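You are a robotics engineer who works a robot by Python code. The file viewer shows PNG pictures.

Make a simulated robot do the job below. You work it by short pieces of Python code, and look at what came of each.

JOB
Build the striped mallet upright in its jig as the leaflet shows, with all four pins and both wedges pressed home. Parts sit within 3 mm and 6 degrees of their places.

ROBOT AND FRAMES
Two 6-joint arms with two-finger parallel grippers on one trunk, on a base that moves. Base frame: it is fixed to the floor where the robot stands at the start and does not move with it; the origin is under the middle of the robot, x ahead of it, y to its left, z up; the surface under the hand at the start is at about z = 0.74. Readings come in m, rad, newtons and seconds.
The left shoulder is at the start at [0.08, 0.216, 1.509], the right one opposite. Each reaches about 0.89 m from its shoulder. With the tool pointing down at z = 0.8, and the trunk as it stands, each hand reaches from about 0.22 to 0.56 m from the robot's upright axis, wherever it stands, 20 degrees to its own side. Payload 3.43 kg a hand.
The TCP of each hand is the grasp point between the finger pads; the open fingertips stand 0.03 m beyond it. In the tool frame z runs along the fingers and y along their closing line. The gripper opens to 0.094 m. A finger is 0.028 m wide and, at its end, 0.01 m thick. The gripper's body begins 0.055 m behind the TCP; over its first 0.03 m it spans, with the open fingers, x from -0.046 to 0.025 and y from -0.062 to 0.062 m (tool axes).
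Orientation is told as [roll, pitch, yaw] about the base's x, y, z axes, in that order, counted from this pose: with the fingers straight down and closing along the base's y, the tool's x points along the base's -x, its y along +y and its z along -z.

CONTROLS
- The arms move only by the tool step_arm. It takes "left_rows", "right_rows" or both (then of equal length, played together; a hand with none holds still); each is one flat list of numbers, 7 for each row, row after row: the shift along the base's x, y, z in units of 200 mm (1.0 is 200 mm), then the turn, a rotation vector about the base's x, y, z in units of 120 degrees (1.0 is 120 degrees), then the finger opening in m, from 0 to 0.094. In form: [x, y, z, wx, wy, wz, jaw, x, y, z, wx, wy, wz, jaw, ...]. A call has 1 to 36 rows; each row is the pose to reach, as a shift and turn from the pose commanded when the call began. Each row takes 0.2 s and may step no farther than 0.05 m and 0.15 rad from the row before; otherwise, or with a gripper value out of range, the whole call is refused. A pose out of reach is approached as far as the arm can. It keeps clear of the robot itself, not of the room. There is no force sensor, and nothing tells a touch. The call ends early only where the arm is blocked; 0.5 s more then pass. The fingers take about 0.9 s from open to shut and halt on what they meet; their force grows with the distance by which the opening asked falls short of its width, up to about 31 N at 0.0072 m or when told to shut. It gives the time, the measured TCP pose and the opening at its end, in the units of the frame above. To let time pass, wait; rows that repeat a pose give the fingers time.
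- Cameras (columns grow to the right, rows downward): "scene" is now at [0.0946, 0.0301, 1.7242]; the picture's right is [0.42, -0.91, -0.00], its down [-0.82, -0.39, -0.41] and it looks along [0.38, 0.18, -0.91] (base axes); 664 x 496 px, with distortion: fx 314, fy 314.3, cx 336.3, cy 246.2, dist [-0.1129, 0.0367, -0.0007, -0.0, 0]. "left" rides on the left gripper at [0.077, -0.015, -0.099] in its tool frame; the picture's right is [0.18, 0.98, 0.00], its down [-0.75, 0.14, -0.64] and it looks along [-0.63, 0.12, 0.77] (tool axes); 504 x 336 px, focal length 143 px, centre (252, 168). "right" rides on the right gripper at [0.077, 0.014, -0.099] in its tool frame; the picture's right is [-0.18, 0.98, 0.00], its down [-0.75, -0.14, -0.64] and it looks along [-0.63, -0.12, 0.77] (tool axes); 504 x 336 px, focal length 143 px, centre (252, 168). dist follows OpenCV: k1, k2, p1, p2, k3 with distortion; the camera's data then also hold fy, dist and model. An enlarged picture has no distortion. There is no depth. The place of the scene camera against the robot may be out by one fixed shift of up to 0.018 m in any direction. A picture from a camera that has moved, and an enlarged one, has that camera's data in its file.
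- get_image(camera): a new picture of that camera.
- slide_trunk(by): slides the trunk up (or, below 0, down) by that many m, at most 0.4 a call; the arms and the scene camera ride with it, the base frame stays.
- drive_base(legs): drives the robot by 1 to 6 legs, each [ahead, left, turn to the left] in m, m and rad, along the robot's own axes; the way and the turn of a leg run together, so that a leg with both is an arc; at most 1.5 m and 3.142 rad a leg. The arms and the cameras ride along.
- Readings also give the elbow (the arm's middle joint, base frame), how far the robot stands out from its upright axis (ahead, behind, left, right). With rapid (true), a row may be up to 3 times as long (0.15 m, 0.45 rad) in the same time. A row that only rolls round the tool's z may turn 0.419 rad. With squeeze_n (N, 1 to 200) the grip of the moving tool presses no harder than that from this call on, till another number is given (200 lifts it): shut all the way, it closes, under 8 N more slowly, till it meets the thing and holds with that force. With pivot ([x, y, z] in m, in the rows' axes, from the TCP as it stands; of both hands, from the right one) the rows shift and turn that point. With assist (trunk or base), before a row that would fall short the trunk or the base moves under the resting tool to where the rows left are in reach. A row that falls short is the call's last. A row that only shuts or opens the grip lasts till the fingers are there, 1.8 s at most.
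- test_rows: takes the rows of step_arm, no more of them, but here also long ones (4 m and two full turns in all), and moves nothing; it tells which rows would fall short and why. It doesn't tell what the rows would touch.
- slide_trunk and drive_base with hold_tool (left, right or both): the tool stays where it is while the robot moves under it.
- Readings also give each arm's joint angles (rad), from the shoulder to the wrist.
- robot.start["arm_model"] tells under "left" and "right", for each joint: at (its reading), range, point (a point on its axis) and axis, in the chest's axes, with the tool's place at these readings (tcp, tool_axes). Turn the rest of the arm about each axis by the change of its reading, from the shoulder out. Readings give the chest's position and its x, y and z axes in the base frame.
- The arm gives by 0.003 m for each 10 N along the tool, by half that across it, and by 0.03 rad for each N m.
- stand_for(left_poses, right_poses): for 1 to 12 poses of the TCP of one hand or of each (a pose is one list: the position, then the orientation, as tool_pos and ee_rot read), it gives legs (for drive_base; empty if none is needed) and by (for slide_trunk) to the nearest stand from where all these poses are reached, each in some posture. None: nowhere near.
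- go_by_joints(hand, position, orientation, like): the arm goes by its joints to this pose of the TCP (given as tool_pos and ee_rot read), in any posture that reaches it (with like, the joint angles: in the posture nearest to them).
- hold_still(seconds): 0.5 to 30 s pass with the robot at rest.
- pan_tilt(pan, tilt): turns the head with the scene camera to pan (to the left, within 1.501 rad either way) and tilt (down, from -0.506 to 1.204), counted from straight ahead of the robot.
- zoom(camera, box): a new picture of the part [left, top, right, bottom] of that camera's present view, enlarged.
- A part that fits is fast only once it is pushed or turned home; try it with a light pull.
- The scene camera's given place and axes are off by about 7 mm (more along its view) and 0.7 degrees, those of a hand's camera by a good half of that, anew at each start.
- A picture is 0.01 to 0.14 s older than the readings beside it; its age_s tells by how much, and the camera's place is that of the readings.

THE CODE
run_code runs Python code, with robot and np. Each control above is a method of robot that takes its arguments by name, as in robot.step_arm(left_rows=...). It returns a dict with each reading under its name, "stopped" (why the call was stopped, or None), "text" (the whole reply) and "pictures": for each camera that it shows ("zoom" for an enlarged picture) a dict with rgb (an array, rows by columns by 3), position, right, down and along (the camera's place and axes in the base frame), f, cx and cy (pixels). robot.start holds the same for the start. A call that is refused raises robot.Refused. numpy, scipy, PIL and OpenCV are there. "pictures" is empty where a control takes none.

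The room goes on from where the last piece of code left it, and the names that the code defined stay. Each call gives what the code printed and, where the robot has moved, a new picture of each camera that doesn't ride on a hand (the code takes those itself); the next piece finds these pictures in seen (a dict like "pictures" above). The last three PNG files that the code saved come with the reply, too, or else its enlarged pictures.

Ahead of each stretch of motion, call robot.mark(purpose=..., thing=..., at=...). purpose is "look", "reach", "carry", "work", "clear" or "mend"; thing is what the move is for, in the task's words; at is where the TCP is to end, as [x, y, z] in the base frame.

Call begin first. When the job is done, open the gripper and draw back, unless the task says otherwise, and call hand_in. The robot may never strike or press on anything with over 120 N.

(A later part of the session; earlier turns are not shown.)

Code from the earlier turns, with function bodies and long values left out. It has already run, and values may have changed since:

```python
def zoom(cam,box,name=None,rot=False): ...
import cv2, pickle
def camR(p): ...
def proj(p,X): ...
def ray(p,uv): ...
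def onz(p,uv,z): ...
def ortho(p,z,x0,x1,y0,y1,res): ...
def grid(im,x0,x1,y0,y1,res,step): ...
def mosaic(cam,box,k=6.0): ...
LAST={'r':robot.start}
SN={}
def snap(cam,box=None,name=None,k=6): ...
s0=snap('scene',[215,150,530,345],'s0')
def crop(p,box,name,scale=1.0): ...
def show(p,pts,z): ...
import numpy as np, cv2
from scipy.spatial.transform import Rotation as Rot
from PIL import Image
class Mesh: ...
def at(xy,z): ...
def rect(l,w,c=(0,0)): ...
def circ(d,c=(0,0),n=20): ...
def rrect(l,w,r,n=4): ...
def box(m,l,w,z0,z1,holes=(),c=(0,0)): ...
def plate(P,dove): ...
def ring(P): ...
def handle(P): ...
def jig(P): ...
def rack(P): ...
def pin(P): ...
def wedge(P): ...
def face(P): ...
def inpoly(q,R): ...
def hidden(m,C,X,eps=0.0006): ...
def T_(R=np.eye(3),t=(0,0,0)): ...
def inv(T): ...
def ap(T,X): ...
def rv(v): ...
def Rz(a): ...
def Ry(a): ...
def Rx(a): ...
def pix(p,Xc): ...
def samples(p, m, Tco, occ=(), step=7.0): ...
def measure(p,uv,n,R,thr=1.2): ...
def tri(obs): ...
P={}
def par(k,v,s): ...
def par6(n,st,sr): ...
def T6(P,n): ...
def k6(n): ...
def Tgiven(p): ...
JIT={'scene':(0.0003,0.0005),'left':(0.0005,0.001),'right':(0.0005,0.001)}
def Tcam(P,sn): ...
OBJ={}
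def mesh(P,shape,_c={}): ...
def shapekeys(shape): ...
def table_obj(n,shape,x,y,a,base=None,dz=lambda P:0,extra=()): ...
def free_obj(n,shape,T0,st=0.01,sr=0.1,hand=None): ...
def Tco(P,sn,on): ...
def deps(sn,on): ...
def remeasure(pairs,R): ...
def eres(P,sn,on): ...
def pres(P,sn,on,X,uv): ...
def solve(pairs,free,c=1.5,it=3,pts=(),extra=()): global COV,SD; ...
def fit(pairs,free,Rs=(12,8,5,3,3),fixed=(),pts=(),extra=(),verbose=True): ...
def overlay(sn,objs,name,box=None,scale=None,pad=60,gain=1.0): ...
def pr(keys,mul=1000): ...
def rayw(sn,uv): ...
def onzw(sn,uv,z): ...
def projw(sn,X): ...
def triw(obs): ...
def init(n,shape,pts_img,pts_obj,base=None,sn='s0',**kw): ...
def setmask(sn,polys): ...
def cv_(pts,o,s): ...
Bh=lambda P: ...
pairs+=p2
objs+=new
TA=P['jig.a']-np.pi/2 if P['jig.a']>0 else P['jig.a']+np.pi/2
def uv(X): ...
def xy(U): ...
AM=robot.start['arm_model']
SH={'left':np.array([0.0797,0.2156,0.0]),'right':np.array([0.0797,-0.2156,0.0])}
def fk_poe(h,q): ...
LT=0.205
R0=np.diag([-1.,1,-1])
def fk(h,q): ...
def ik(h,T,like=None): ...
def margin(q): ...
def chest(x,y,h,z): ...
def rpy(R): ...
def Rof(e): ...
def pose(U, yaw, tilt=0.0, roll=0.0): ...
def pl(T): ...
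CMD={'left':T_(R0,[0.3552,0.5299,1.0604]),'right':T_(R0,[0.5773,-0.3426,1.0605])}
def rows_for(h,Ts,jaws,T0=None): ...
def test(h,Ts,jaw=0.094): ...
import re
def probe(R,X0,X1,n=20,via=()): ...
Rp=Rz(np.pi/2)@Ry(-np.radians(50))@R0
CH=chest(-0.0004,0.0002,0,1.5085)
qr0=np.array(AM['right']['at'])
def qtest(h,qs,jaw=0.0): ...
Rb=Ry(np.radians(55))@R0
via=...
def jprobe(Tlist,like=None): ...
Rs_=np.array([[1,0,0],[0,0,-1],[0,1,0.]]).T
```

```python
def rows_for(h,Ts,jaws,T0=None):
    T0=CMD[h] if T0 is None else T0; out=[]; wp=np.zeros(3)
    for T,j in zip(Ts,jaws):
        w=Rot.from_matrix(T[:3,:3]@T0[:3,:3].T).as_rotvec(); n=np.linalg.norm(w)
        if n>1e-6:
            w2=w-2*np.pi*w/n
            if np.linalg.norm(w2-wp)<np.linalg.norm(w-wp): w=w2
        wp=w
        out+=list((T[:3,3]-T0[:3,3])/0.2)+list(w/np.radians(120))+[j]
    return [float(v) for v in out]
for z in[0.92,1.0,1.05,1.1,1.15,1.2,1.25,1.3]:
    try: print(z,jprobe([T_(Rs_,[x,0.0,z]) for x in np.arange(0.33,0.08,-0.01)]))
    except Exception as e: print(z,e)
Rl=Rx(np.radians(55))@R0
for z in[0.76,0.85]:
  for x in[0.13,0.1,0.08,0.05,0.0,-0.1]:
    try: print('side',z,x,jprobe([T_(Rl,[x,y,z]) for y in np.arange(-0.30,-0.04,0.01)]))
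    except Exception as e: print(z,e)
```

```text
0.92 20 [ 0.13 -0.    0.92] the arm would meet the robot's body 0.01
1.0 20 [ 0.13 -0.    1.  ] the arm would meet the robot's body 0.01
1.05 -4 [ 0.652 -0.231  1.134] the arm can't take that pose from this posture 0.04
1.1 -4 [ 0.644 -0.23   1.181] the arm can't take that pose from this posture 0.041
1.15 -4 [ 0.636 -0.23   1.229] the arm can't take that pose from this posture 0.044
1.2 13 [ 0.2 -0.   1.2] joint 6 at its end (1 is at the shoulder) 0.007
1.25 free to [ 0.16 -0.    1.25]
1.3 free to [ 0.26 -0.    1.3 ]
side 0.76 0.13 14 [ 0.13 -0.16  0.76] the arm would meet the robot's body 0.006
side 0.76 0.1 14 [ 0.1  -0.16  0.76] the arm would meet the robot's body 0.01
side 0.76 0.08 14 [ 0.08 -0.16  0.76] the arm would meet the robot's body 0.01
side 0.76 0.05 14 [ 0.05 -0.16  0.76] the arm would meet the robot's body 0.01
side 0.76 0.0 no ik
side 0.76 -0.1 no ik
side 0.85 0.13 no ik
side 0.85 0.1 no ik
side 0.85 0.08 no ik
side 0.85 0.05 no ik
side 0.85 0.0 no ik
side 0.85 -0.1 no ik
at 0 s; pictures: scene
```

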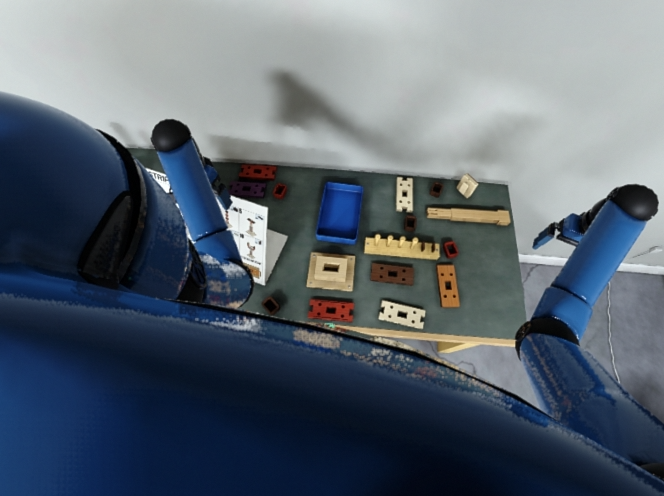

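```python
src4=r'''
def gridpts(x0,x1,y0,y1,z0,z1,st=0.008):
    g=[np.linspace(a,b,max(2,int(np.ceil((b-a)/st))+1)) for a,b in((x0,x1),(y0,y1),(z0,z1))]
    X=np.stack(np.meshgrid(*g,indexing='ij'),-1); m=np.zeros(X.shape[:3],bool); m[[0,-1]]=m[:,[0,-1]]=m[:,:,[0,-1]]=True
    return X[m]
BODY=np.r_[gridpts(-.046,.025,-.05,.05,-.085,-.055,.012),gridpts(-.05,.03,-.05,.05,-.12,-.085,.015)]
def fingers(j):
    a=np.r_[gridpts(-.014,.014,j/2,j/2+.01,.008,.03,.007),gridpts(-.016,.016,j/2,j/2+.018,-.06,.008,.011)]
    return np.r_[a,a*[1,-1,1]]
def spheres(h,q,C,jaw):
    T,E,W=fk(h,q); T=C@T; E=ap(C,E); W=ap(C,W); S=ap(C,SH[h])
    s=1 if h=='left' else -1; fa=C[:3,:3]@Rz(s*q[0])@np.array([np.sin(q[1]+q[3]),0,-np.cos(q[1]+q[3])])
    t=np.linspace(0,1,12)[:,None]
    out={'upper':(S+(E-S)*t,0.065),'fore':(W-fa*0.30*np.linspace(0,1,25)[:,None],0.046),'wrist':(W+T[:3,2]*0.09*t,0.042),
      'body':(ap(T,BODY),0.0),'cam':(ap(T,[[.077,-.015*s,-.099],[.05,-.015*s,-.11]]),0.028),'fing':(ap(T,fingers(jaw)),0.0)}
    return out,T
ENV={}
def ebox(n,c,size,R=np.eye(3)): ENV[n]=(T_(R,c),np.array(size)/2)
def ubox(n,u0,u1,v0,v1,z0,z1): ebox(n,xy([(u0+u1)/2,(v0+v1)/2,(z0+z1)/2]),[u1-u0,v1-v0,z1-z0],Rz(TA))
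def sd(n,X):
    T,h=ENV[n]; d=abs((X-T[:3,3])@T[:3,:3])-h
    return np.linalg.norm(np.maximum(d,0),axis=1)+np.minimum(d.max(1),0)
def objbox(n,name=None):
    m=mesh(P,OBJ[n]['shape']); A=np.r_[m.A,m.B]; lo,hi=A.min(0),A.max(0); T=OBJ[n]['T'](P)
    ebox(name or n,ap(T,(lo+hi)/2),hi-lo,T[:3,:3])
def objpts(shape):
    m=mesh(P,shape); A=np.r_[m.A,m.B]; lo,hi=A.min(0),A.max(0); return gridpts(lo[0],hi[0],lo[1],hi[1],lo[2],hi[2],0.01)
def clearance(h,q,C,jaw,held=None,skip=()):
    sp,T=spheres(h,q,C,jaw)
    if held is not None: sp['held']=(ap(T,held),0.0)
    res={}
    for n in ENV:
        for k,(X,r) in sp.items():
            if n in skip or (k,n) in skip: continue
            res[k,n]=sd(n,X).min()-r
    return res
def worst(res,n=4,lim=0.04): return ' '.join('%s-%s:%.0f'%(k[0],k[1],v*1000) for k,v in sorted(res.items(),key=lambda a:a[1])[:n] if v<lim)
def stand(u,v,hd,z): X=xy([u,v]); return chest(X[0],X[1],TA+np.radians(hd),z)
def evalpose(h,T,C,jaw=0.07,held=None,skip=(),like=None,label=''):
    qs=ik(h,inv(C)@T,like if like is not None else np.array([0,.5,0,1.2,0,-1.5,0]))
    if not qs: print(label,'OUT OF REACH D=%.3f'%np.linalg.norm(ap(inv(C),T[:3,3]-LT*T[:3,2])-SH[h])); return None
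    q=qs[0]; D=np.linalg.norm(fk(h,q)[2]-SH[h]); m=margin(q)
    print(label,'q',q[[0,1,3,4,5,6]].round(2),'D %.3f'%D,'margin %.2f(j%d)'%(m.min(),m.argmin()),worst(clearance(h,q,C,jaw,held,skip))); return q
'''
open('plan.py','w').write(src4); exec(src4)
TZ=P['tz']
ubox('table',0.258,0.85,-0.586,0.586,TZ-0.04,TZ); ubox('wall',0.855,1.2,-2,2,0,2.5); ubox('bench',0.2,0.85,0.61,1.5,TZ-0.04,TZ+0.03); ubox('tools',0.45,0.85,0.72,1.5,TZ,TZ+0.25)
a=np.array([0.253,0.378,0.742]); b=np.array([0.404,0.388,1.006]); e2=np.array([np.cos(np.radians(94.3)),np.sin(np.radians(94.3)),0]); e1=(b-a)/np.linalg.norm(b-a); e1-=e2*(e1@e2); e1/=np.linalg.norm(e1)
ebox('leaf',(a+b)/2+e2*0.21,[np.linalg.norm(b-a),0.425,0.006],np.c_[e1,e2,np.cross(e1,e2)])
ebox('leafback',[0.41,0.59,0.80],[0.09,0.42,0.12],Rz(np.radians(4.3)))
print('bin',uv(onzw('s0',[(668,222),(880,246),(843,556),(608,527)],TZ+0.04)))
ubox('bin',0.525,0.755,-0.015,0.145,TZ,TZ+0.045)
for o in objs: objbox(o)
OB=lambda n:np.r_[uv([P[n+'.x'],P[n+'.y']]),np.degrees(P[n+'.a']-TA)]
JU,JV=OB('jig')[:2]; ZT=TZ+P['jZ1']+P['hZ3']; print(JU,JV,ZT)
def tip(U,yaw,tilt,d=0.03):
    T=pose(U,yaw,tilt); T[:3,3]-=T[:3,2]*d; return T   # the fingertips' middle at U
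for st in[(0.03,0.0,0),(0.04,-0.03,0),(0.03,-0.03,8)]:
    print(st)
    for z in[1.2]:
        C=stand(*st,z)
        evalpose('right',tip([.688,-.435,TZ+.013],91.8,-45),C,0.06,skip=['hand0'],label='handle pick')
        evalpose('right',tip([.787,-.296,TZ+.01],-20.8,25),C,0.06,skip=['hand0','D3'],label='D3')
    C=stand(*st,1.3)
    evalpose('right',tip([.633,-.196,TZ+.01],-3.2,25),C,0.06,skip=['hand0','D2'],label='D2')
    evalpose('right',tip([.5445,-.3366,TZ+.01],18.4,25),C,0.055,skip=['hand0','R1'],label='R1')
    C=stand(*st,1.5085)
    for z in[0.885,0.96]: evalpose('right',tip([JU,JV,z],0,45),C,0.036,label='handle place')
    for yaw in(0,90):
        for z in[ZT+.03,ZT-.085]: evalpose('right',tip([JU,JV,z],yaw,25),C,0.04,label='ring place %d'%yaw)
```

```text
bin [[ 0.7577  0.115   0.7812]
 [ 0.7522 -0.0183  0.7812]
 [ 0.5384 -0.011   0.7812]
 [ 0.5439  0.1262  0.7812]]
0.43085110113915753 0.06375732785566499 1.053529636814842
(0.03, 0.0, 0)
handle pick q [ 0.09  0.68  0.94 -0.78 -1.52 -1.69] D 0.640 margin 0.49(j5) fing-table:3 fing-F1:24 body-F1:28
D3 q [ 0.08  0.72  1.   -0.12 -1.31  0.29] D 0.632 margin 0.70(j5) fing-table:4 fing-F1:34 fing-pW2:39
D2 q [-0.06  0.19  1.53 -0.05 -1.29  0.12] D 0.542 margin 0.71(j5) cam-pin2:-11 cam-pin3:-8 fing-table:4 wrist-pin3:14
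R1 q [ 0.42  0.05  1.71  0.29 -1.44 -0.73] D 0.502 margin 0.57(j5) fing-rack:4 fing-table:4 fing-wed1:22 fing-pOr:25
handle place q [-1.06 -0.06  1.45 -0.77 -1.09  1.33] D 0.558 margin 0.80(j0) 
handle place q [-1.06 -0.1   1.73 -0.71 -1.27  1.16] D 0.498 margin 0.74(j5) 
ring place 0 q [-0.9   0.1   2.06 -0.35 -1.86  0.75] D 0.415 margin 0.15(j5) 
ring place 0 q [-0.9   0.01  1.79 -0.34 -1.52  0.87] D 0.484 margin 0.49(j5) 
ring place 90 q [-0.51  0.13  2.02  0.4  -1.9  -0.88] D 0.425 margin 0.11(j5) 
ring place 90 q [-0.51  0.04  1.76  0.38 -1.57 -1.02] D 0.492 margin 0.44(j5) 
(0.04, -0.03, 0)
handle pick q [ 0.04  0.63  1.02 -0.78 -1.58 -1.68] D 0.629 margin 0.43(j5) fing-table:3 fing-F1:24 body-F1:28
D3 q [ 0.03  0.68  1.08 -0.14 -1.35  0.34] D 0.621 margin 0.66(j5) fing-table:4 fing-F1:34 fing-pW2:39
D2 q [-0.13  0.17  1.56 -0.08 -1.3   0.19] D 0.536 margin 0.70(j5) cam-pin2:-11 cam-pin3:-8 fing-table:4 wrist-pin3:14
R1 q [ 0.35 -0.01  1.78  0.27 -1.43 -0.67] D 0.487 margin 0.58(j5) fing-rack:4 fing-table:4 fing-wed1:22 fing-pOr:25
handle place q [-1.13 -0.    1.39 -0.79 -1.13  1.39] D 0.571 margin 0.73(j0) 
handle place q [-1.13 -0.04  1.67 -0.72 -1.31  1.21] D 0.513 margin 0.70(j5) 
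ring place 0 q [-0.97  0.14  2.   -0.37 -1.87  0.81] D 0.431 margin 0.14(j5) 
ring place 0 q [-0.97  0.05  1.73 -0.36 -1.53  0.94] D 0.497 margin 0.47(j5) 
ring place 90 q [-0.59  0.14  2.    0.38 -1.87 -0.82] D 0.431 margin 0.14(j5) 
ring place 90 q [-0.59  0.06  1.73  0.36 -1.54 -0.94] D 0.498 margin 0.47(j5) 
(0.03, -0.03, 8)
handle pick q [ 0.21  0.57  1.14 -0.78 -1.6  -1.74] D 0.613 margin 0.41(j5) fing-table:3 fing-F1:24 body-F1:28 fore-pin3:36
D3 q [ 0.19  0.61  1.2  -0.13 -1.39  0.31] D 0.604 margin 0.61(j5) fing-table:4 fing-F1:34 fing-pW2:39
D2 q [ 0.03  0.11  1.63 -0.07 -1.32  0.16] D 0.520 margin 0.69(j5) cam-pin2:-11 cam-pin3:-8 fing-table:4 wrist-pin3:14
R1 q [ 0.55 -0.04  1.82  0.29 -1.44 -0.72] D 0.478 margin 0.56(j5) fing-rack:4 fing-table:4 fing-wed1:22 fing-pOr:25
handle place q [-1.03 -0.06  1.45 -0.79 -1.16  1.41] D 0.559 margin 0.84(j0) 
handle place q [-1.03 -0.09  1.72 -0.73 -1.33  1.24] D 0.500 margin 0.67(j5) 
ring place 0 q [-0.85  0.09  2.07 -0.38 -1.89  0.82] D 0.412 margin 0.12(j5) 
ring place 0 q [-0.85 -0.    1.8  -0.36 -1.55  0.96] D 0.481 margin 0.46(j5) 
ring place 90 q [-0.45  0.08  2.08  0.38 -1.88 -0.81] D 0.411 margin 0.12(j5) 
ring place 90 q [-0.45 -0.01  1.81  0.36 -1.54 -0.94] D 0.481 margin 0.46(j5)
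at 0 s; pictures: none, as the robot has not moved
```

```python
def nominal_mount(h):
    s=1 if h=='left' else -1
    al=np.array([-0.63,0.12*s,0.77]);rt=np.array([0.18*s,0.98,0]);dn=np.array([-0.75,0.14*s,-0.64])
    return T_(camR(dict(right=rt,down=dn,along=al)),[0.077,-0.015 if s==1 else 0.014,-0.099])
MOUNT={h:nominal_mount(h) for h in('left','right')}
for h,sn in(('left','l0'),('right','r0')):
    Tm=inv(CH@fk(h,np.array(AM[h]['at']))[0])@Tgiven(SN[sn]); print(Tm[:3].round(4))
    Tm=inv(T_(Rof(robot.start[h+'_ee_rot']),robot.start[h+'_tool_pos']))@Tgiven(SN[sn]); print(Tm[:3].round(4))
def hv(h,T,X):
    q=ap(inv(T@MOUNT[h]),X); return np.c_[252+143.3*q[:,0]/q[:,2],168+143.3*q[:,1]/q[:,2],q[:,2]]
rng=np.random.default_rng(0); ql0=np.array(AM['left']['at'])
CA=stand(0.03,0,0,1.5085); CAl=stand(0.03,0,0,1.2)
tg=xy([[JU,JV,0.79],[JU,JV,ZT+0.03]]); best=[]
for i in range(60000):
    q=np.array([rng.uniform(0.2,1.3),rng.uniform(0,1.0),0,rng.uniform(1.2,2.5),rng.uniform(-2.2,2.2),rng.uniform(-1.9,-0.5),rng.uniform(-2.8,2.8)])
    T=CA@fk('left',q)[0]
    if T[2,3]<1.22: continue
    v=hv('left',T,tg)
    if not(np.all(v[:,2]>0.1) and np.all(v[:,2]<0.62) and np.all(v[:,1]>15) and np.all(v[:,1]<118) and np.all(abs(v[:,0]-252)<200)): continue
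    c=min(clearance('left',q,CAl,0.094).values())
    if c<0.05 or uv(T[:3,3])[1]<0.3: continue
    best.append((np.abs(q-ql0)@[2,2,0,2,1,1,.5],q,c,uv(T[:3,3]),v))
best.sort(key=lambda a:a[0])
for b in best[:8]: print(round(b[0],2),b[1].round(2),round(b[2],3),b[3],b[4].round(2).tolist())
```

```text
[[ 0.1828 -0.7542 -0.6307  0.0767]
 [ 0.9831  0.1401  0.1175 -0.0154]
 [-0.0003 -0.6416  0.7671 -0.1003]]
[[ 0.1838 -0.7529 -0.6319  0.0767]
 [ 0.983   0.1415  0.1173 -0.0133]
 [ 0.0011 -0.6427  0.7661 -0.1002]]
[[-0.1823 -0.7536 -0.6316  0.0762]
 [ 0.9832 -0.1387 -0.1184  0.0148]
 [ 0.0016 -0.6426  0.7662 -0.0983]]
[[-0.1825 -0.7528 -0.6325  0.0779]
 [ 0.9832 -0.1388 -0.1185  0.0156]
 [ 0.0015 -0.6435  0.7655 -0.0982]]
6.87 [ 1.27  0.99  0.    2.33  1.92 -1.89  1.89] 0.21 [0.3577 0.4    1.5843] [[446.29, 66.95, 0.51], [418.31, 31.25, 0.37]]
at 0 s; pictures: none, as the robot has not moved
```

```python
src5=r'''
LOG=[]
def upd(r):
    LAST['r']=r; LOG.append({k:v for k,v in r.items() if k not in('pictures','text')})
    global CH
    CH=T_(Rz(r['robot x, y, heading'][2]),r['chest position'])
    ax=np.array(r['chest axes']).T; U,_,Vt=np.linalg.svd(ax); CH[:3,:3]=U@Vt
    for h in('left','right'): CMD[h]=toolest(h,r)
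    if r['stopped']: print('STOPPED:',r['stopped'])
    return r
def toolread(h,r): return T_(Rof(r[h+'_ee_rot']),r[h+'_tool_pos'])
def toolfk(h,r):
    ax=np.array(r['chest axes']).T; U,_,Vt=np.linalg.svd(ax)
    return T_(U@Vt,r['chest position'])@fk(h,np.array(r[h+'_joint angles']))[0]
def avgT(Ts,w=None):
    return T_(Rot.from_matrix([T[:3,:3] for T in Ts]).mean(w).as_matrix(),np.average([T[:3,3] for T in Ts],0,w))
def toolest(h,r): return avgT([toolread(h,r),toolfk(h,r)])
def dT(A,B): return np.r_[(A[:3,3]-B[:3,3])*1000,Rot.from_matrix(A[:3,:3]@B[:3,:3].T).as_rotvec()*1000].round(1)
def qnow(h): return np.array(LAST['r'][h+'_joint angles'])
def status(hs=('left','right')):
    r=LAST['r']; print('t',r['time'],'base uv',uv(r['robot x, y, heading'][:2]),'hd %.2f'%np.degrees(r['robot x, y, heading'][2]-TA),'chest',r['chest position'])
    for h in hs: print(h,'uvz',uv(CMD[h][:3,3]),'gap',r[h+'_finger_gap'],'q',qnow(h)[[0,1,3,4,5,6]],'read-fk',dT(toolread(h,r),toolfk(h,r)))
def interp(A,B,t): return T_(rv(Rot.from_matrix(B[:3,:3]@A[:3,:3].T).as_rotvec()*t)@A[:3,:3],A[:3,3]+(B[:3,3]-A[:3,3])*t)
def seglen(A,B,v=0.044,w=0.13): return max(np.linalg.norm(A[:3,3]-B[:3,3])/v,Rot.from_matrix(B[:3,:3]@A[:3,:3].T).magnitude()/w)
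def jvia(h,A,B,n=8,C=None,like=None):
    C=CH if C is None else C
    qa=ik(h,inv(C)@A,qnow(h) if like is None else like)[0]; qb=ik(h,inv(C)@B,qa)[0]
    return [C@fk(h,qa+(qb-qa)*k/n)[0] for k in range(1,n+1)]
def mkpath(T0,wps,v=0.044,w=0.13,blend=1.2,slow_end=0.0,slow_start=0.0,vs=0.012,n=None):
    W=[T0]+list(wps); D=[T0]; ds=0.1
    for A,B in zip(W[:-1],W[1:]):
        k=max(1,int(np.ceil(seglen(A,B,v,w)/ds))); D+=[interp(A,B,(i+1)/k) for i in range(k)]
    X=np.array([T[:3,3] for T in D]); Q=Rot.from_matrix([T[:3,:3] for T in D]).as_quat()
    for i in range(1,len(Q)):
        if Q[i]@Q[i-1]<0: Q[i]=-Q[i]
    Y=np.c_[X,Q]; m=int(blend/ds)
    if m and len(W)>2:
        Y2=Y.copy()
        for i in range(len(Y)):
            k=min(m,i,len(Y)-1-i); Y2[i]=Y[i-k:i+k+1].mean(0)
        Y=Y2
    Rr=Rot.from_quat(Y[:,3:]); dx=np.linalg.norm(np.diff(Y[:,:3],axis=0),axis=1); dr=(Rr[1:]*Rr[:-1].inv()).magnitude()
    s=np.r_[0,np.cumsum(dx)]; c=np.maximum(dx/v,dr/w)+1e-9; cs=np.r_[0,np.cumsum(c)]; mid=(cs[1:]+cs[:-1])/2
    ease=np.clip(np.sqrt(np.minimum(mid,cs[-1]-mid)/1.2),0.2,1); tt=c/ease
    sm=(s[1:]+s[:-1])/2; slow=(sm>s[-1]-slow_end)|(sm<slow_start); tt=np.where(slow,np.maximum(tt,dx/vs),tt)
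    t=np.r_[0,np.cumsum(tt)]; N=max(1,int(np.ceil(t[-1]))) if n is None else n
    out=[]
    for k in range(1,N+1):
        y=np.array([np.interp(t[-1]*k/N,t,Y[:,j]) for j in range(7)]); out.append(T_(Rot.from_quat(y[3:]).as_matrix(),y[:3]))
    return out
def check(h,Ts,jaws,held=None,skip=(),C=None,q0=None,lim=0.03):
    C=CH if C is None else C; q=qnow(h) if q0 is None else q0; res={}; mm=(9,0,0); dq=0; Dm=0
    for i,(T,j) in enumerate(zip(Ts,jaws)):
        s=ik(h,inv(C)@T,q)
        if not s: print('row',i,'OUT OF REACH'); return False
        dq=max(dq,np.abs(s[0]-q).max()); q=s[0]; m=margin(q); Dm=max(Dm,np.linalg.norm(fk(h,q)[2]-SH[h]))
        if m.min()<mm[0]: mm=(m.min(),int(m.argmin()),i)
        for k,v in clearance(h,q,C,j,held,skip).items():
            if v<res.get(k,(9,0))[0]: res[k]=(v,i)
    print(h,len(Ts),'rows; margin %.2f j%d @%d'%mm,'dq %.2f'%dq,'Dmax %.3f'%Dm,'qend',q[[0,1,3,4,5,6]].round(2),'|',' '.join('%s-%s:%.0f@%d'%(k[0],k[1],v[0]*1000,v[1]) for k,v in sorted(res.items(),key=lambda a:a[1][0])[:7] if v[0]<lim))
    return mm[0]>-0.005
JAW={'left':0.094,'right':0.094}
def jawramp(h,j,n,upto=0.6):
    if j is None: return [JAW[h]]*n
    if np.ndim(j): return list(j)
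    k=max(1,int(n*upto)); 
    if abs(j-JAW[h])/k<0.004: k=max(1,int(abs(j-JAW[h])/0.004))
    return [JAW[h]+(j-JAW[h])*min(1,(i+1)/k) for i in range(n)]
def dry(**kw):
    a={h+'_rows':rows_for(h,Ts[:36],[0.05]*len(Ts[:36])) for h,Ts in kw.items()}; print(robot.test_rows(**a)['text'])
def go(left=None,right=None,lj=None,rj=None,**kw):
    pl={h:(Ts,jawramp(h,j,len(Ts))) for h,Ts,j in(('left',left,lj),('right',right,rj)) if Ts is not None}
    n=max(len(v[0]) for v in pl.values())
    for h,(Ts,js) in pl.items(): pl[h]=(list(Ts)+[Ts[-1]]*(n-len(Ts)),js+[js[-1]]*(n-len(js)))
    T0={h:CMD[h].copy() for h in pl}
    for a in range(0,n,36):
        r=robot.step_arm(**{h+'_rows':rows_for(h,Ts[a:a+36],js[a:a+36],T0[h]) for h,(Ts,js) in pl.items()},**kw)
        for h,(Ts,js) in pl.items(): T0[h]=Ts[a:a+36][-1]; JAW[h]=js[a:a+36][-1]
        upd(r)
        if r['stopped']: print(r['text']); break
    for h in pl: print(h,'end - aim',dT(CMD[h],T0[h]),'gap',r[h+'_finger_gap'])
    return r
def mark(p,t,T): robot.mark(purpose=p,thing=t,at=[round(float(x),4) for x in (T[:3,3] if np.ndim(T)==2 else T)])
def leg_to(u,v,hd):
    x,y,h=LAST['r']['robot x, y, heading']; d=xy([u,v])-[x,y]; dh=TA+np.radians(hd)-h
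    a=Rz(-(h+dh/2))[:2,:2]@d/np.sinc(dh/2/np.pi); return [float(a[0]),float(a[1]),float(dh)]
'''
open('mot.py','w').write(src5); exec(src5)
upd(robot.start)
Th=tip([.688,-.435,TZ+.013],91.8,-45)
mark('reach','handle',Th)
leg=leg_to(0.03,0.0,0); print(leg)
r=upd(robot.drive_base(legs=[leg])); print(r['text']); status()
```

```text
[0.03176646668290344, 0.004848406348509566, 0.32507520431167225]
time: 1.6
left_tool_pos: [0.2005, 0.6246, 1.0608]
left_ee_rot: [0.004, -0.001, 0.321]
left_finger_gap: 0.094
left_joint angles: [0.85, 0.218, 0.0, 1.794, 0.0, -2.011, -0.85]
left_elbow: [0.0831, 0.3464, 1.1624]
right_tool_pos: [0.6869, -0.1333, 1.0603]
right_ee_rot: [0.001, 0.0, 0.323]
right_finger_gap: 0.0937
right_joint angles: [0.25, 0.48, 0.0, 1.4, 0.0, -1.88, -0.25]
right_elbow: [0.3721, -0.1554, 1.2051]
trunk travel left (down, up): [-0.84, 0.0]
robot x, y, heading: [0.0318, 0.0087, 0.325]
stands out: [0.624, 0.383, 0.591, 0.406]
chest position: [0.0313, 0.0093, 1.5085]
chest axes: [[0.9487, 0.3163, 0.0], [-0.3163, 0.9487, 0.0008], [0.0003, -0.0008, 1.0]]
head pan, tilt: [0.436, 1.143]
t 1.6 base uv [ 0.0329 -0.0019] hd -0.00 chest [0.0313, 0.0093, 1.5085]
left uvz [0.3896 0.5276 1.0607] gap 0.094 q [ 0.85   0.218  1.794  0.    -2.011 -0.85 ] read-fk [-0.3  0.4  0.2  2.4  0.4 -0.8]
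right uvz [ 0.6087 -0.3456  1.0604] gap 0.0937 q [ 0.25  0.48  1.4   0.   -1.88 -0.25] read-fk [-0.7 -0.5 -0.2  0.2  0.   1.2]
at 2 s; pictures: scene
```

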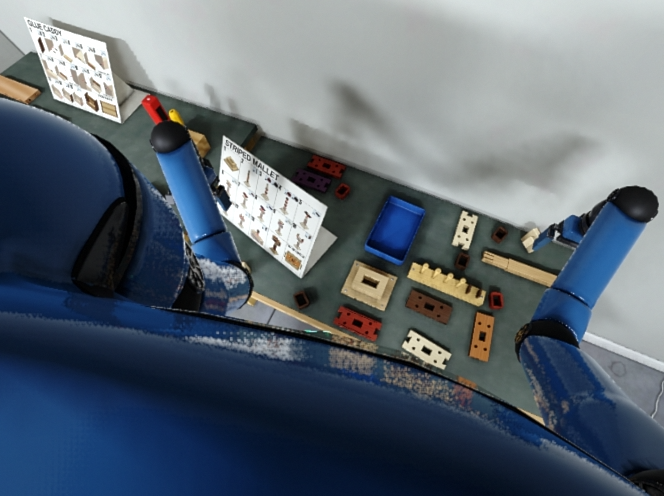

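```python
def snap2(cam,box,name):
    p=snap(cam,box,None); p['tool']={h:CMD[h].copy() for h in('left','right')}; p['chest']=CH.copy(); p['jaw']=dict(JAW)
    SN[name]=p; pickle.dump(p,open('snaps/%s.pk'%name,'wb')); return p
def show(sn,name,maxw=1500,gain=1.0,box=None):
    im=SN[sn]['rgb']
    if box: im=im[box[1]:box[3],box[0]:box[2]]
    if gain!=1: im=(255*(im/255.)**(1/gain)).astype(np.uint8)
    s=min(maxw/im.shape[1],1300/im.shape[0]); print(sn,'scale %.4f'%s,im.shape)
    Image.fromarray(im).resize((int(im.shape[1]*s),int(im.shape[0]*s)),Image.LANCZOS).save(name)
s1=snap2('scene',[215,110,560,385],'s1'); l1=snap2('left',[0,0,504,220],'l1'); r1=snap2('right',[0,0,504,220],'r1')
show('s1','a.png');show('l1','b.png',1512);show('r1','c.png',1512)
for h,sn in(('left','l1'),('right','r1')): print((inv(toolfk(h,LAST['r']))@Tgiven(SN[sn]))[:3].round(4))
print(inv(CH)@Tgiven(s1),inv(chest(-0.0004,0.0002,0,1.5085))@Tgiven(s0))
```

```text
s1 scale 0.7198 (1682, 2084, 3)
l1 scale 0.5000 (1320, 3024, 3)
r1 scale 0.5000 (1320, 3024, 3)
[[ 0.185  -0.7533 -0.6311  0.0782]
 [ 0.9827  0.1415  0.1191 -0.0149]
 [-0.0004 -0.6423  0.7665 -0.1003]]
[[-0.1839 -0.7545 -0.6301  0.0778]
 [ 0.9829 -0.14   -0.1193  0.0143]
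 [ 0.0017 -0.6412  0.7673 -0.0971]]
[[ 0.4232 -0.8246  0.3754  0.0936]
 [-0.906  -0.3851  0.1754  0.0299]
 [-0.     -0.4143 -0.9101  0.2157]
 [ 0.      0.      0.      1.    ]] [[ 0.4232 -0.8247  0.3752  0.095 ]
 [-0.906  -0.3852  0.1753  0.0299]
 [-0.0001 -0.4141 -0.9102  0.2157]
 [ 0.      0.      0.      1.    ]]
at 2 s; pictures: a.png, b.png, c.png
```

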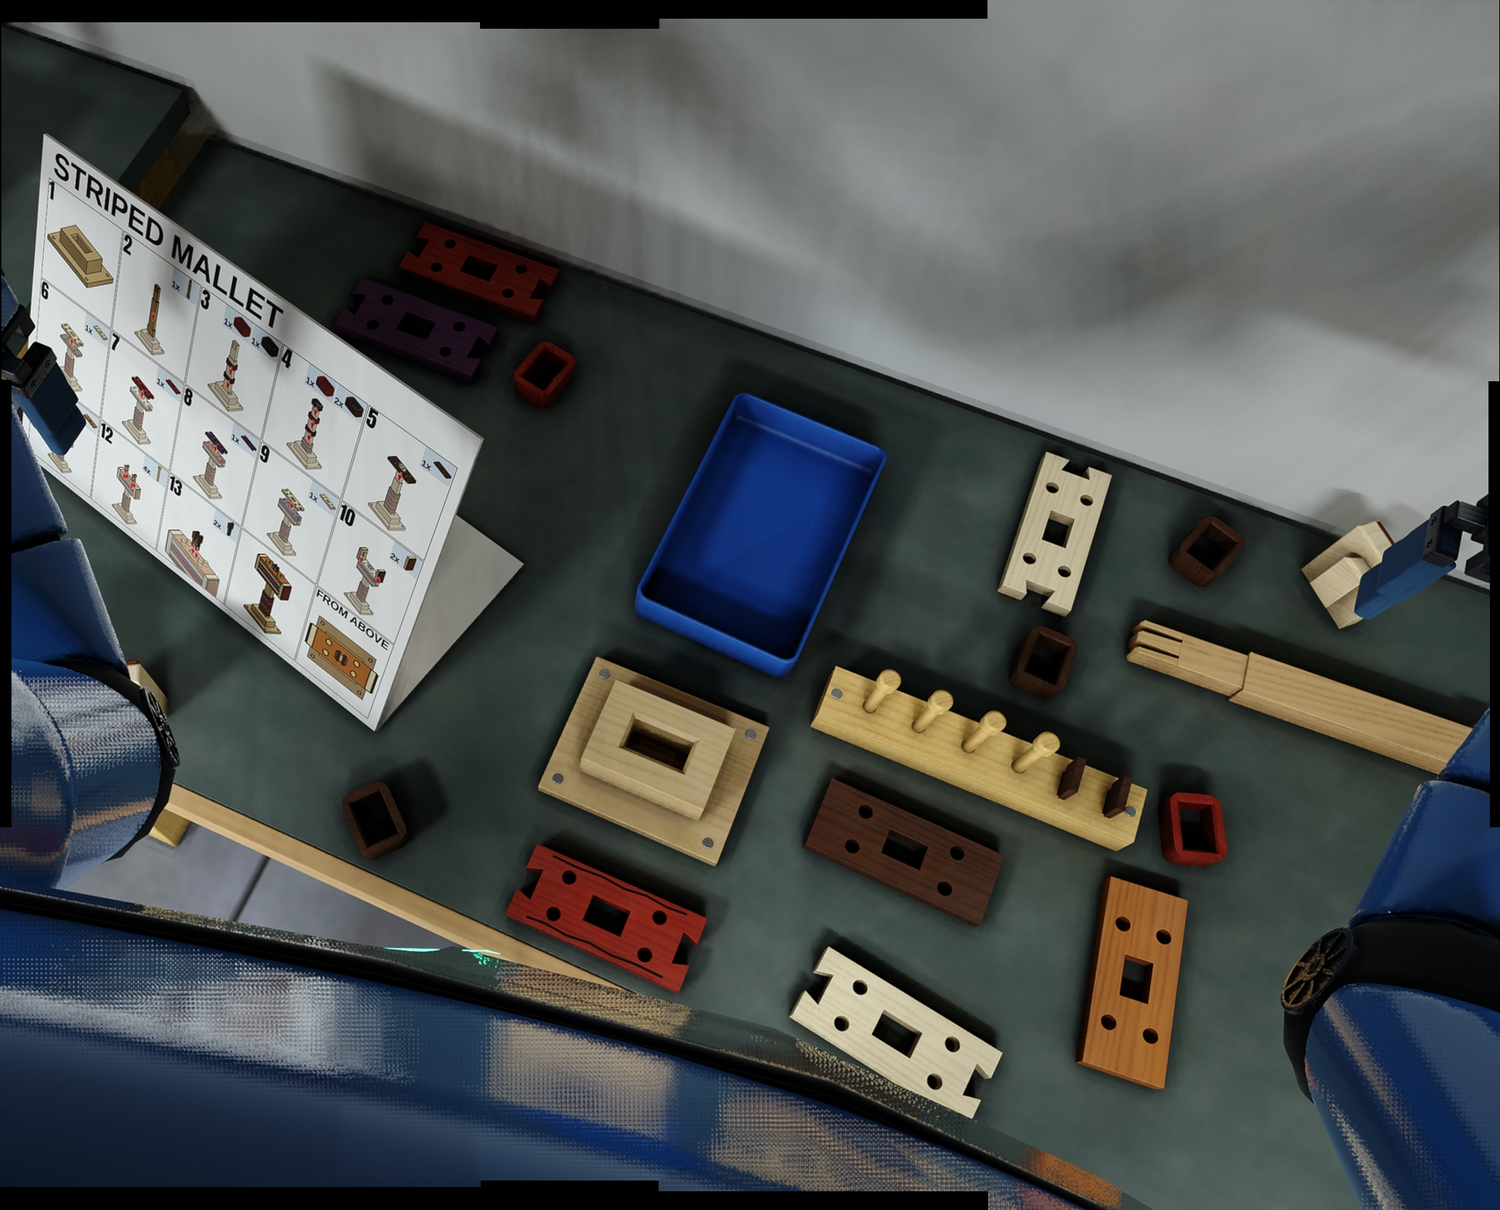

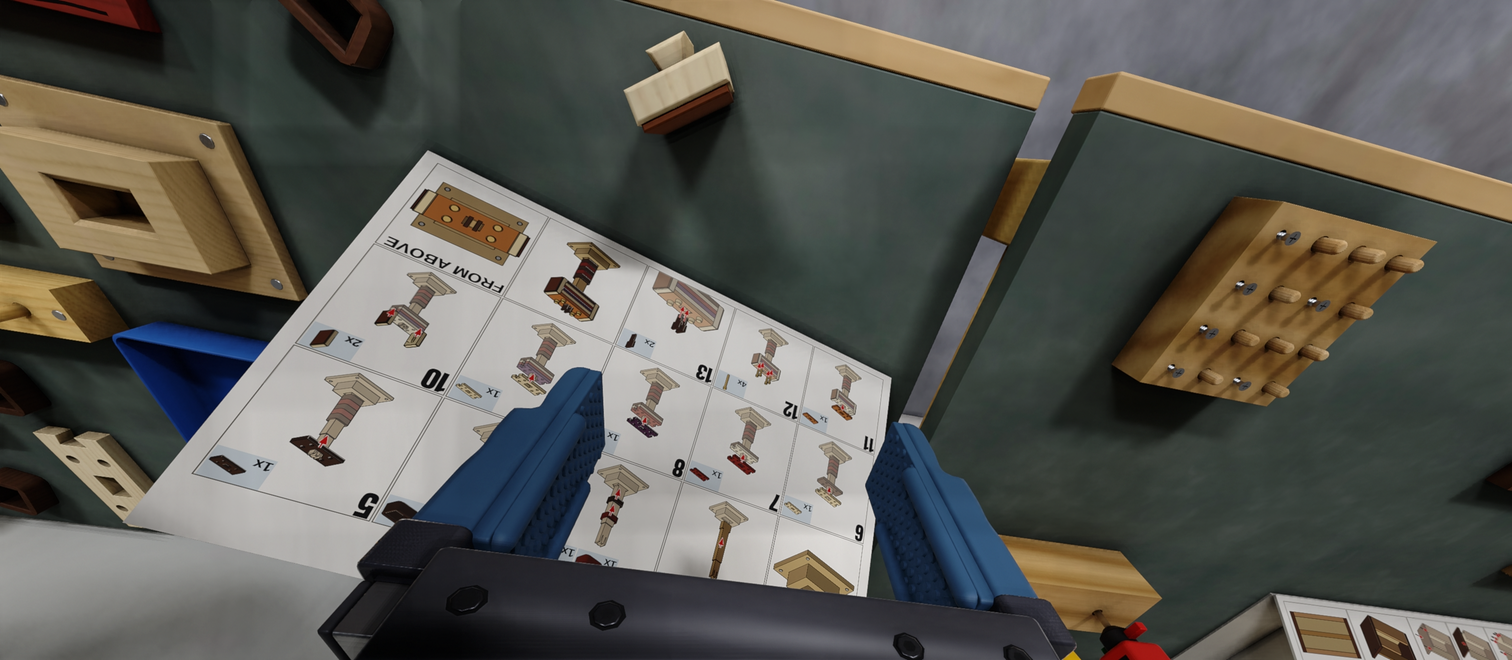

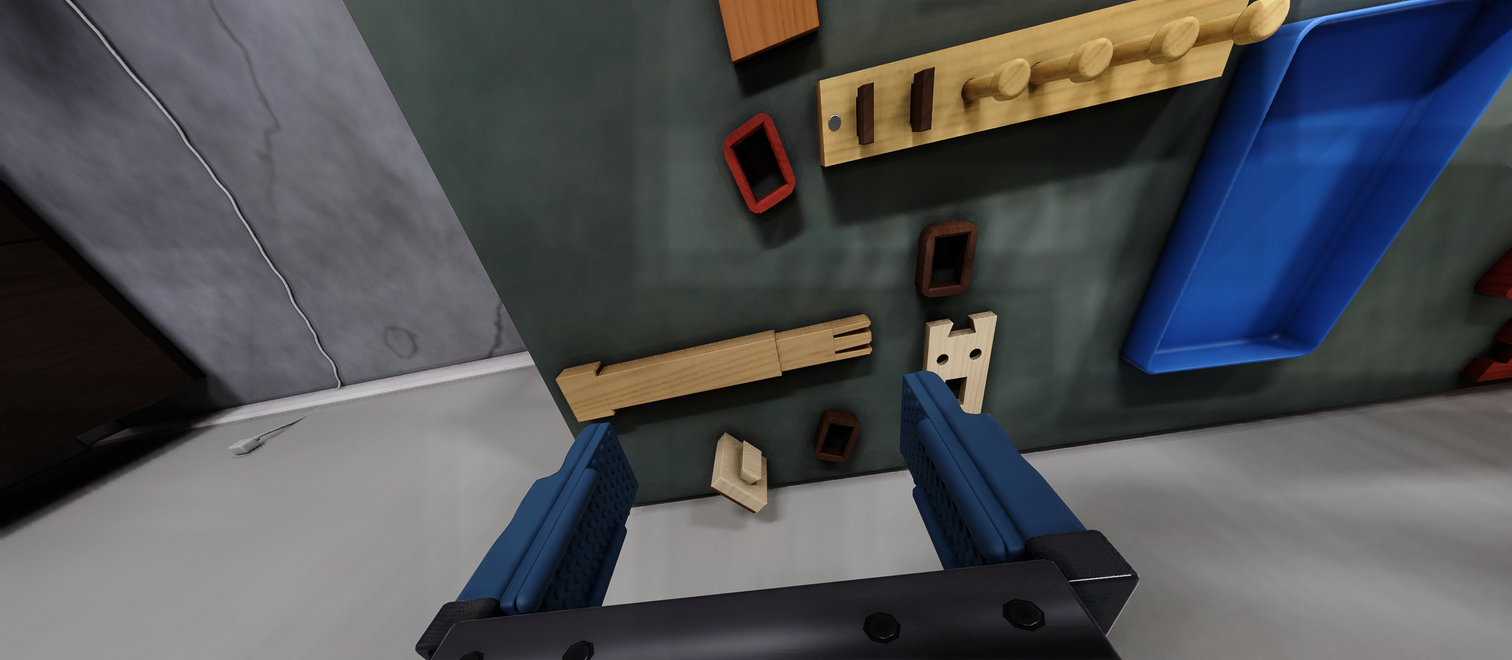

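```python
def nominal_mount(h):
    s=1 if h=='left' else -1
    return T_(camR(dict(right=[0.1835*s,0.983,0],down=[-0.7535,0.1404*s,-0.642],along=[-0.6311,0.1184*s,0.7665])),[0.0772,-0.0148*s,-0.099])
MOUNT={h:nominal_mount(h) for h in('left','right')}
def Tgiven(p): return p['T'] if 'T' in p else T_(camR(p),p['position'])
def gripmask(sn,gap=None,grow=5):
    p=SN[sn]; h=p['cam']; j=p['read'][h+'_finger_gap'] if gap is None else gap
    Ti=inv(MOUNT[h]@T6(P,h)); m=np.zeros(p['rgb'].shape[:2],np.uint8)
    bx=[(-.046,.024,-.051,.051,-.10,-.0625)]
    for s in(1,-1):
        for b in[(-.0145,.0145,-.0003,.0105,.008,.0305),(-.0155,.0155,-.0003,.020,-.05,.010),(-.018,.018,-.0003,.007,-.05,.002),(-.018,.018,.003,.027,-.064,-.044)]:
            bx.append((b[0],b[1],s*(j/2+b[2]),s*(j/2+b[3]),b[4],b[5]))
    for b in bx:
        X=np.array([[x,y,z] for x in b[:2] for y in b[2:4] for z in b[4:]])
        cv2.fillConvexPoly(m,cv2.convexHull(np.clip(pix(p,ap(Ti,X)),-2e4,2e4).astype(np.int32)),1)
    p['mask']=cv2.dilate(m,np.ones((2*grow+1,2*grow+1),np.uint8))
def refine_pose(sn):
    p=SN[sn]; h=p['cam']
    if h=='scene': return
    r=p['read']; Tt=avgT([toolread(h,r),toolfk(h,r),T_(camR(p),p['position'])@inv(MOUNT[h])],[1,2,1]); p['T']=Tt@MOUNT[h]
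    p.setdefault('tool',{})[h]=Tt
def showmask(sn,name):
    im=SN[sn]['rgb'].copy(); c,_=cv2.findContours(SN[sn]['mask'],cv2.RETR_LIST,cv2.CHAIN_APPROX_NONE); cv2.drawContours(im,c,-1,(255,255,0),2)
    s=1500/im.shape[1]; Image.fromarray(im).resize((1500,int(im.shape[0]*s)),Image.LANCZOS).save(name)
for sn in['l0','r0','l1','r1']: refine_pose(sn)
gripmask('l1');gripmask('r1'); showmask('r1','a.png')
setmask('l1',[[(850,295),(250,1050),(1000,1320),(1800,1320),(1790,750)]])
setmask('s1',[[(1880,790),(2084,660),(2084,1682),(1780,1682),(1780,1350),(2000,1075),(2084,950),(1880,880)],[(0,1230),(1000,1400),(1700,1682),(0,1682)],[(60,180),(680,610),(520,1020),(0,700)]])
JIT['scene']=(0.002,0.0007)
init('F2','face',[(1248,180),(1440,84),(1468,168),(1277,254)],[(0,.029,.084),(0,-.029,.084),(-.014,-.029,.084),(-.014,.029,.084)],sn='l1')
print(OB('F2'))
p3=[('s1',o) for o in objs]+[('r1',o) for o in['pOr','R1','rack','wed0','wed1','pin1','pin2','pin3','D2','D3','pW2','F1','hand0']]+[('l1',o) for o in['jig','D1','pCr','rack','pW2','F2']]
fit(p3,lambda k:k.split('.')[0] in('s1','l1','r1','F2'),Rs=(16,12,8,5),verbose=False)
pairs+=p3; objs.append('F2')
fit(pairs,lambda k:True,Rs=(5,4,3,3))
def report():
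    for n in['scene','left','right']: pr(k6(n))
    pr(['tz'])
report()
for n in['s0','s1','l0','l1','r0','r1']: pr(k6(n))
overlay('r1',objs,'b.png',box=(1050,0,2700,1100),scale=0.9);overlay('l1',objs,'c.png',box=(0,0,1600,800),scale=0.9);
```

```text
[   0.2912    0.4657 -151.1675]
s0/pDark:251,0.19 s0/pOr:256,0.13 s0/pW1:291,0.13 s0/pW2:230,0.14 s0/pCr:270,0.14 s0/pRed:222,0.09 s0/pPur:211,0.13 s0/jig:384,0.24 s0/rack:197,0.18 s0/D1:144,0.30 s0/D2:124,0.22 s0/D3:120,0.29 s0/R1:132,0.17 s0/R2:117,0.20 s0/hand0:295,0.16 l0/pDark:301,0.23 l0/pW2:158,0.23 l0/pCr:187,0.32 l0/jig:586,0.34 l0/rack:217,0.18 l0/D2:135,0.29 l0/D3:103,0.25 l0/hand0:288,0.22 r0/pOr:293,0.16 r0/pW2:307,0.14 r0/pDark:55,0.07 r0/rack:171,0.19 r0/D2:200,0.32 r0/D3:127,0.31 r0/R1:193,0.32 r0/hand0:252,0.14 s0/F1:127,0.25 s0/pin0:85,0.26 s0/pin1:88,0.31 s0/pin2:88,0.39 s0/pin3:87,0.37 s0/wed0:30,0.31 s0/wed1:30,0.40 l0/F1:181,0.51 l0/pin0:108,0.46 l0/pin1:103,0.50 l0/pin2:100,0.40 l0/pin3:103,0.53 r0/pin1:91,0.26 r0/pin2:123,0.46 r0/pin3:113,0.41 r0/wed0:59,0.34 r0/wed1:57,0.43 s1/pDark:263,0.19 s1/pOr:269,0.14 s1/pW1:257,0.14 s1/pW2:247,0.09 s1/pCr:271,0.13 s1/pRed:216,0.12 s1/pPur:213,0.11 s1/jig:368,0.23 s1/rack:196,0.17 s1/D1:141,0.26 s1/D2:136,0.25 s1/D3:129,0.24 s1/R1:146,0.23 s1/R2:117,0.23 s1/hand0:266,0.16 s1/F1:76,0.22 s1/pin0:84,0.27 s1/pin1:88,0.26 s1/pin2:87,0.35 s1/pin3:88,0.22 s1/wed0:30,0.45 s1/wed1:30,0.50 r1/pOr:68,0.37 r1/R1:239,0.33 r1/rack:167,0.19 r1/wed0:61,0.27 r1/wed1:56,0.15 r1/pin1:107,0.31 r1/pin2:100,0.30 r1/pin3:92,0.31 r1/D2:196,0.33 r1/D3:137,0.23 r1/pW2:143,0.10 r1/F1:161,0.52 r1/hand0:353,0.11 l1/jig:704,0.38 l1/D1:140,0.46 l1/pCr:48,0.07 l1/rack:99,0.31 l1/pW2:221,0.22 l1/F2:224,0.36
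scene.tx=-8.82(1.49) scene.ty=-3.87(1.61) scene.tz=-12.29(2.09) scene.rx=-17.18(0.72) scene.ry=-1.39(1.26) scene.rz=16.15(2.36)
left.tx=3.16(1.49) left.ty=1.96(1.85) left.tz=1.55(1.91) left.rx=-1.12(0.86) left.ry=-0.04(1.79) left.rz=1.53(2.08)
right.tx=-1.54(1.73) right.ty=-0.02(1.85) right.tz=0.68(1.92) right.rx=-4.05(0.92) right.ry=-4.10(1.83) right.rz=-10.01(2.07)
tz=741.03(2.13)
s0.tx=-0.02(0.30) s0.ty=0.06(0.30) s0.tz=-0.04(0.30) s0.rx=-0.13(0.44) s0.ry=-0.10(0.43) s0.rz=0.05(0.41)
s1.tx=0.80(0.64) s1.ty=-2.72(0.69) s1.tz=1.49(0.41) s1.rx=0.20(0.51) s1.ry=0.19(0.48) s1.rz=-0.05(0.42)
l0.tx=-0.05(0.42) l0.ty=0.10(0.43) l0.tz=0.23(0.42) l0.rx=-0.52(0.79) l0.ry=0.48(0.75) l0.rz=-0.32(0.76)
l1.tx=0.14(0.42) l1.ty=-0.04(0.43) l1.tz=-0.19(0.42) l1.rx=0.47(0.79) l1.ry=-0.48(0.75) l1.rz=0.38(0.76)
r0.tx=0.02(0.42) r0.ty=0.17(0.40) r0.tz=0.16(0.39) r0.rx=-0.04(0.76) r0.ry=-0.21(0.75) r0.rz=-0.19(0.75)
r1.tx=-0.06(0.42) r1.ty=-0.17(0.40) r1.tz=-0.14(0.39) r1.rx=-0.12(0.77) r1.ry=0.05(0.75) r1.rz=-0.21(0.75)
r1 box [1050, 0, 2700, 1100] scale 0.900
l1 box [0, 0, 1600, 800] scale 0.900
at 2 s; pictures: a.png, b.png, c.png
```

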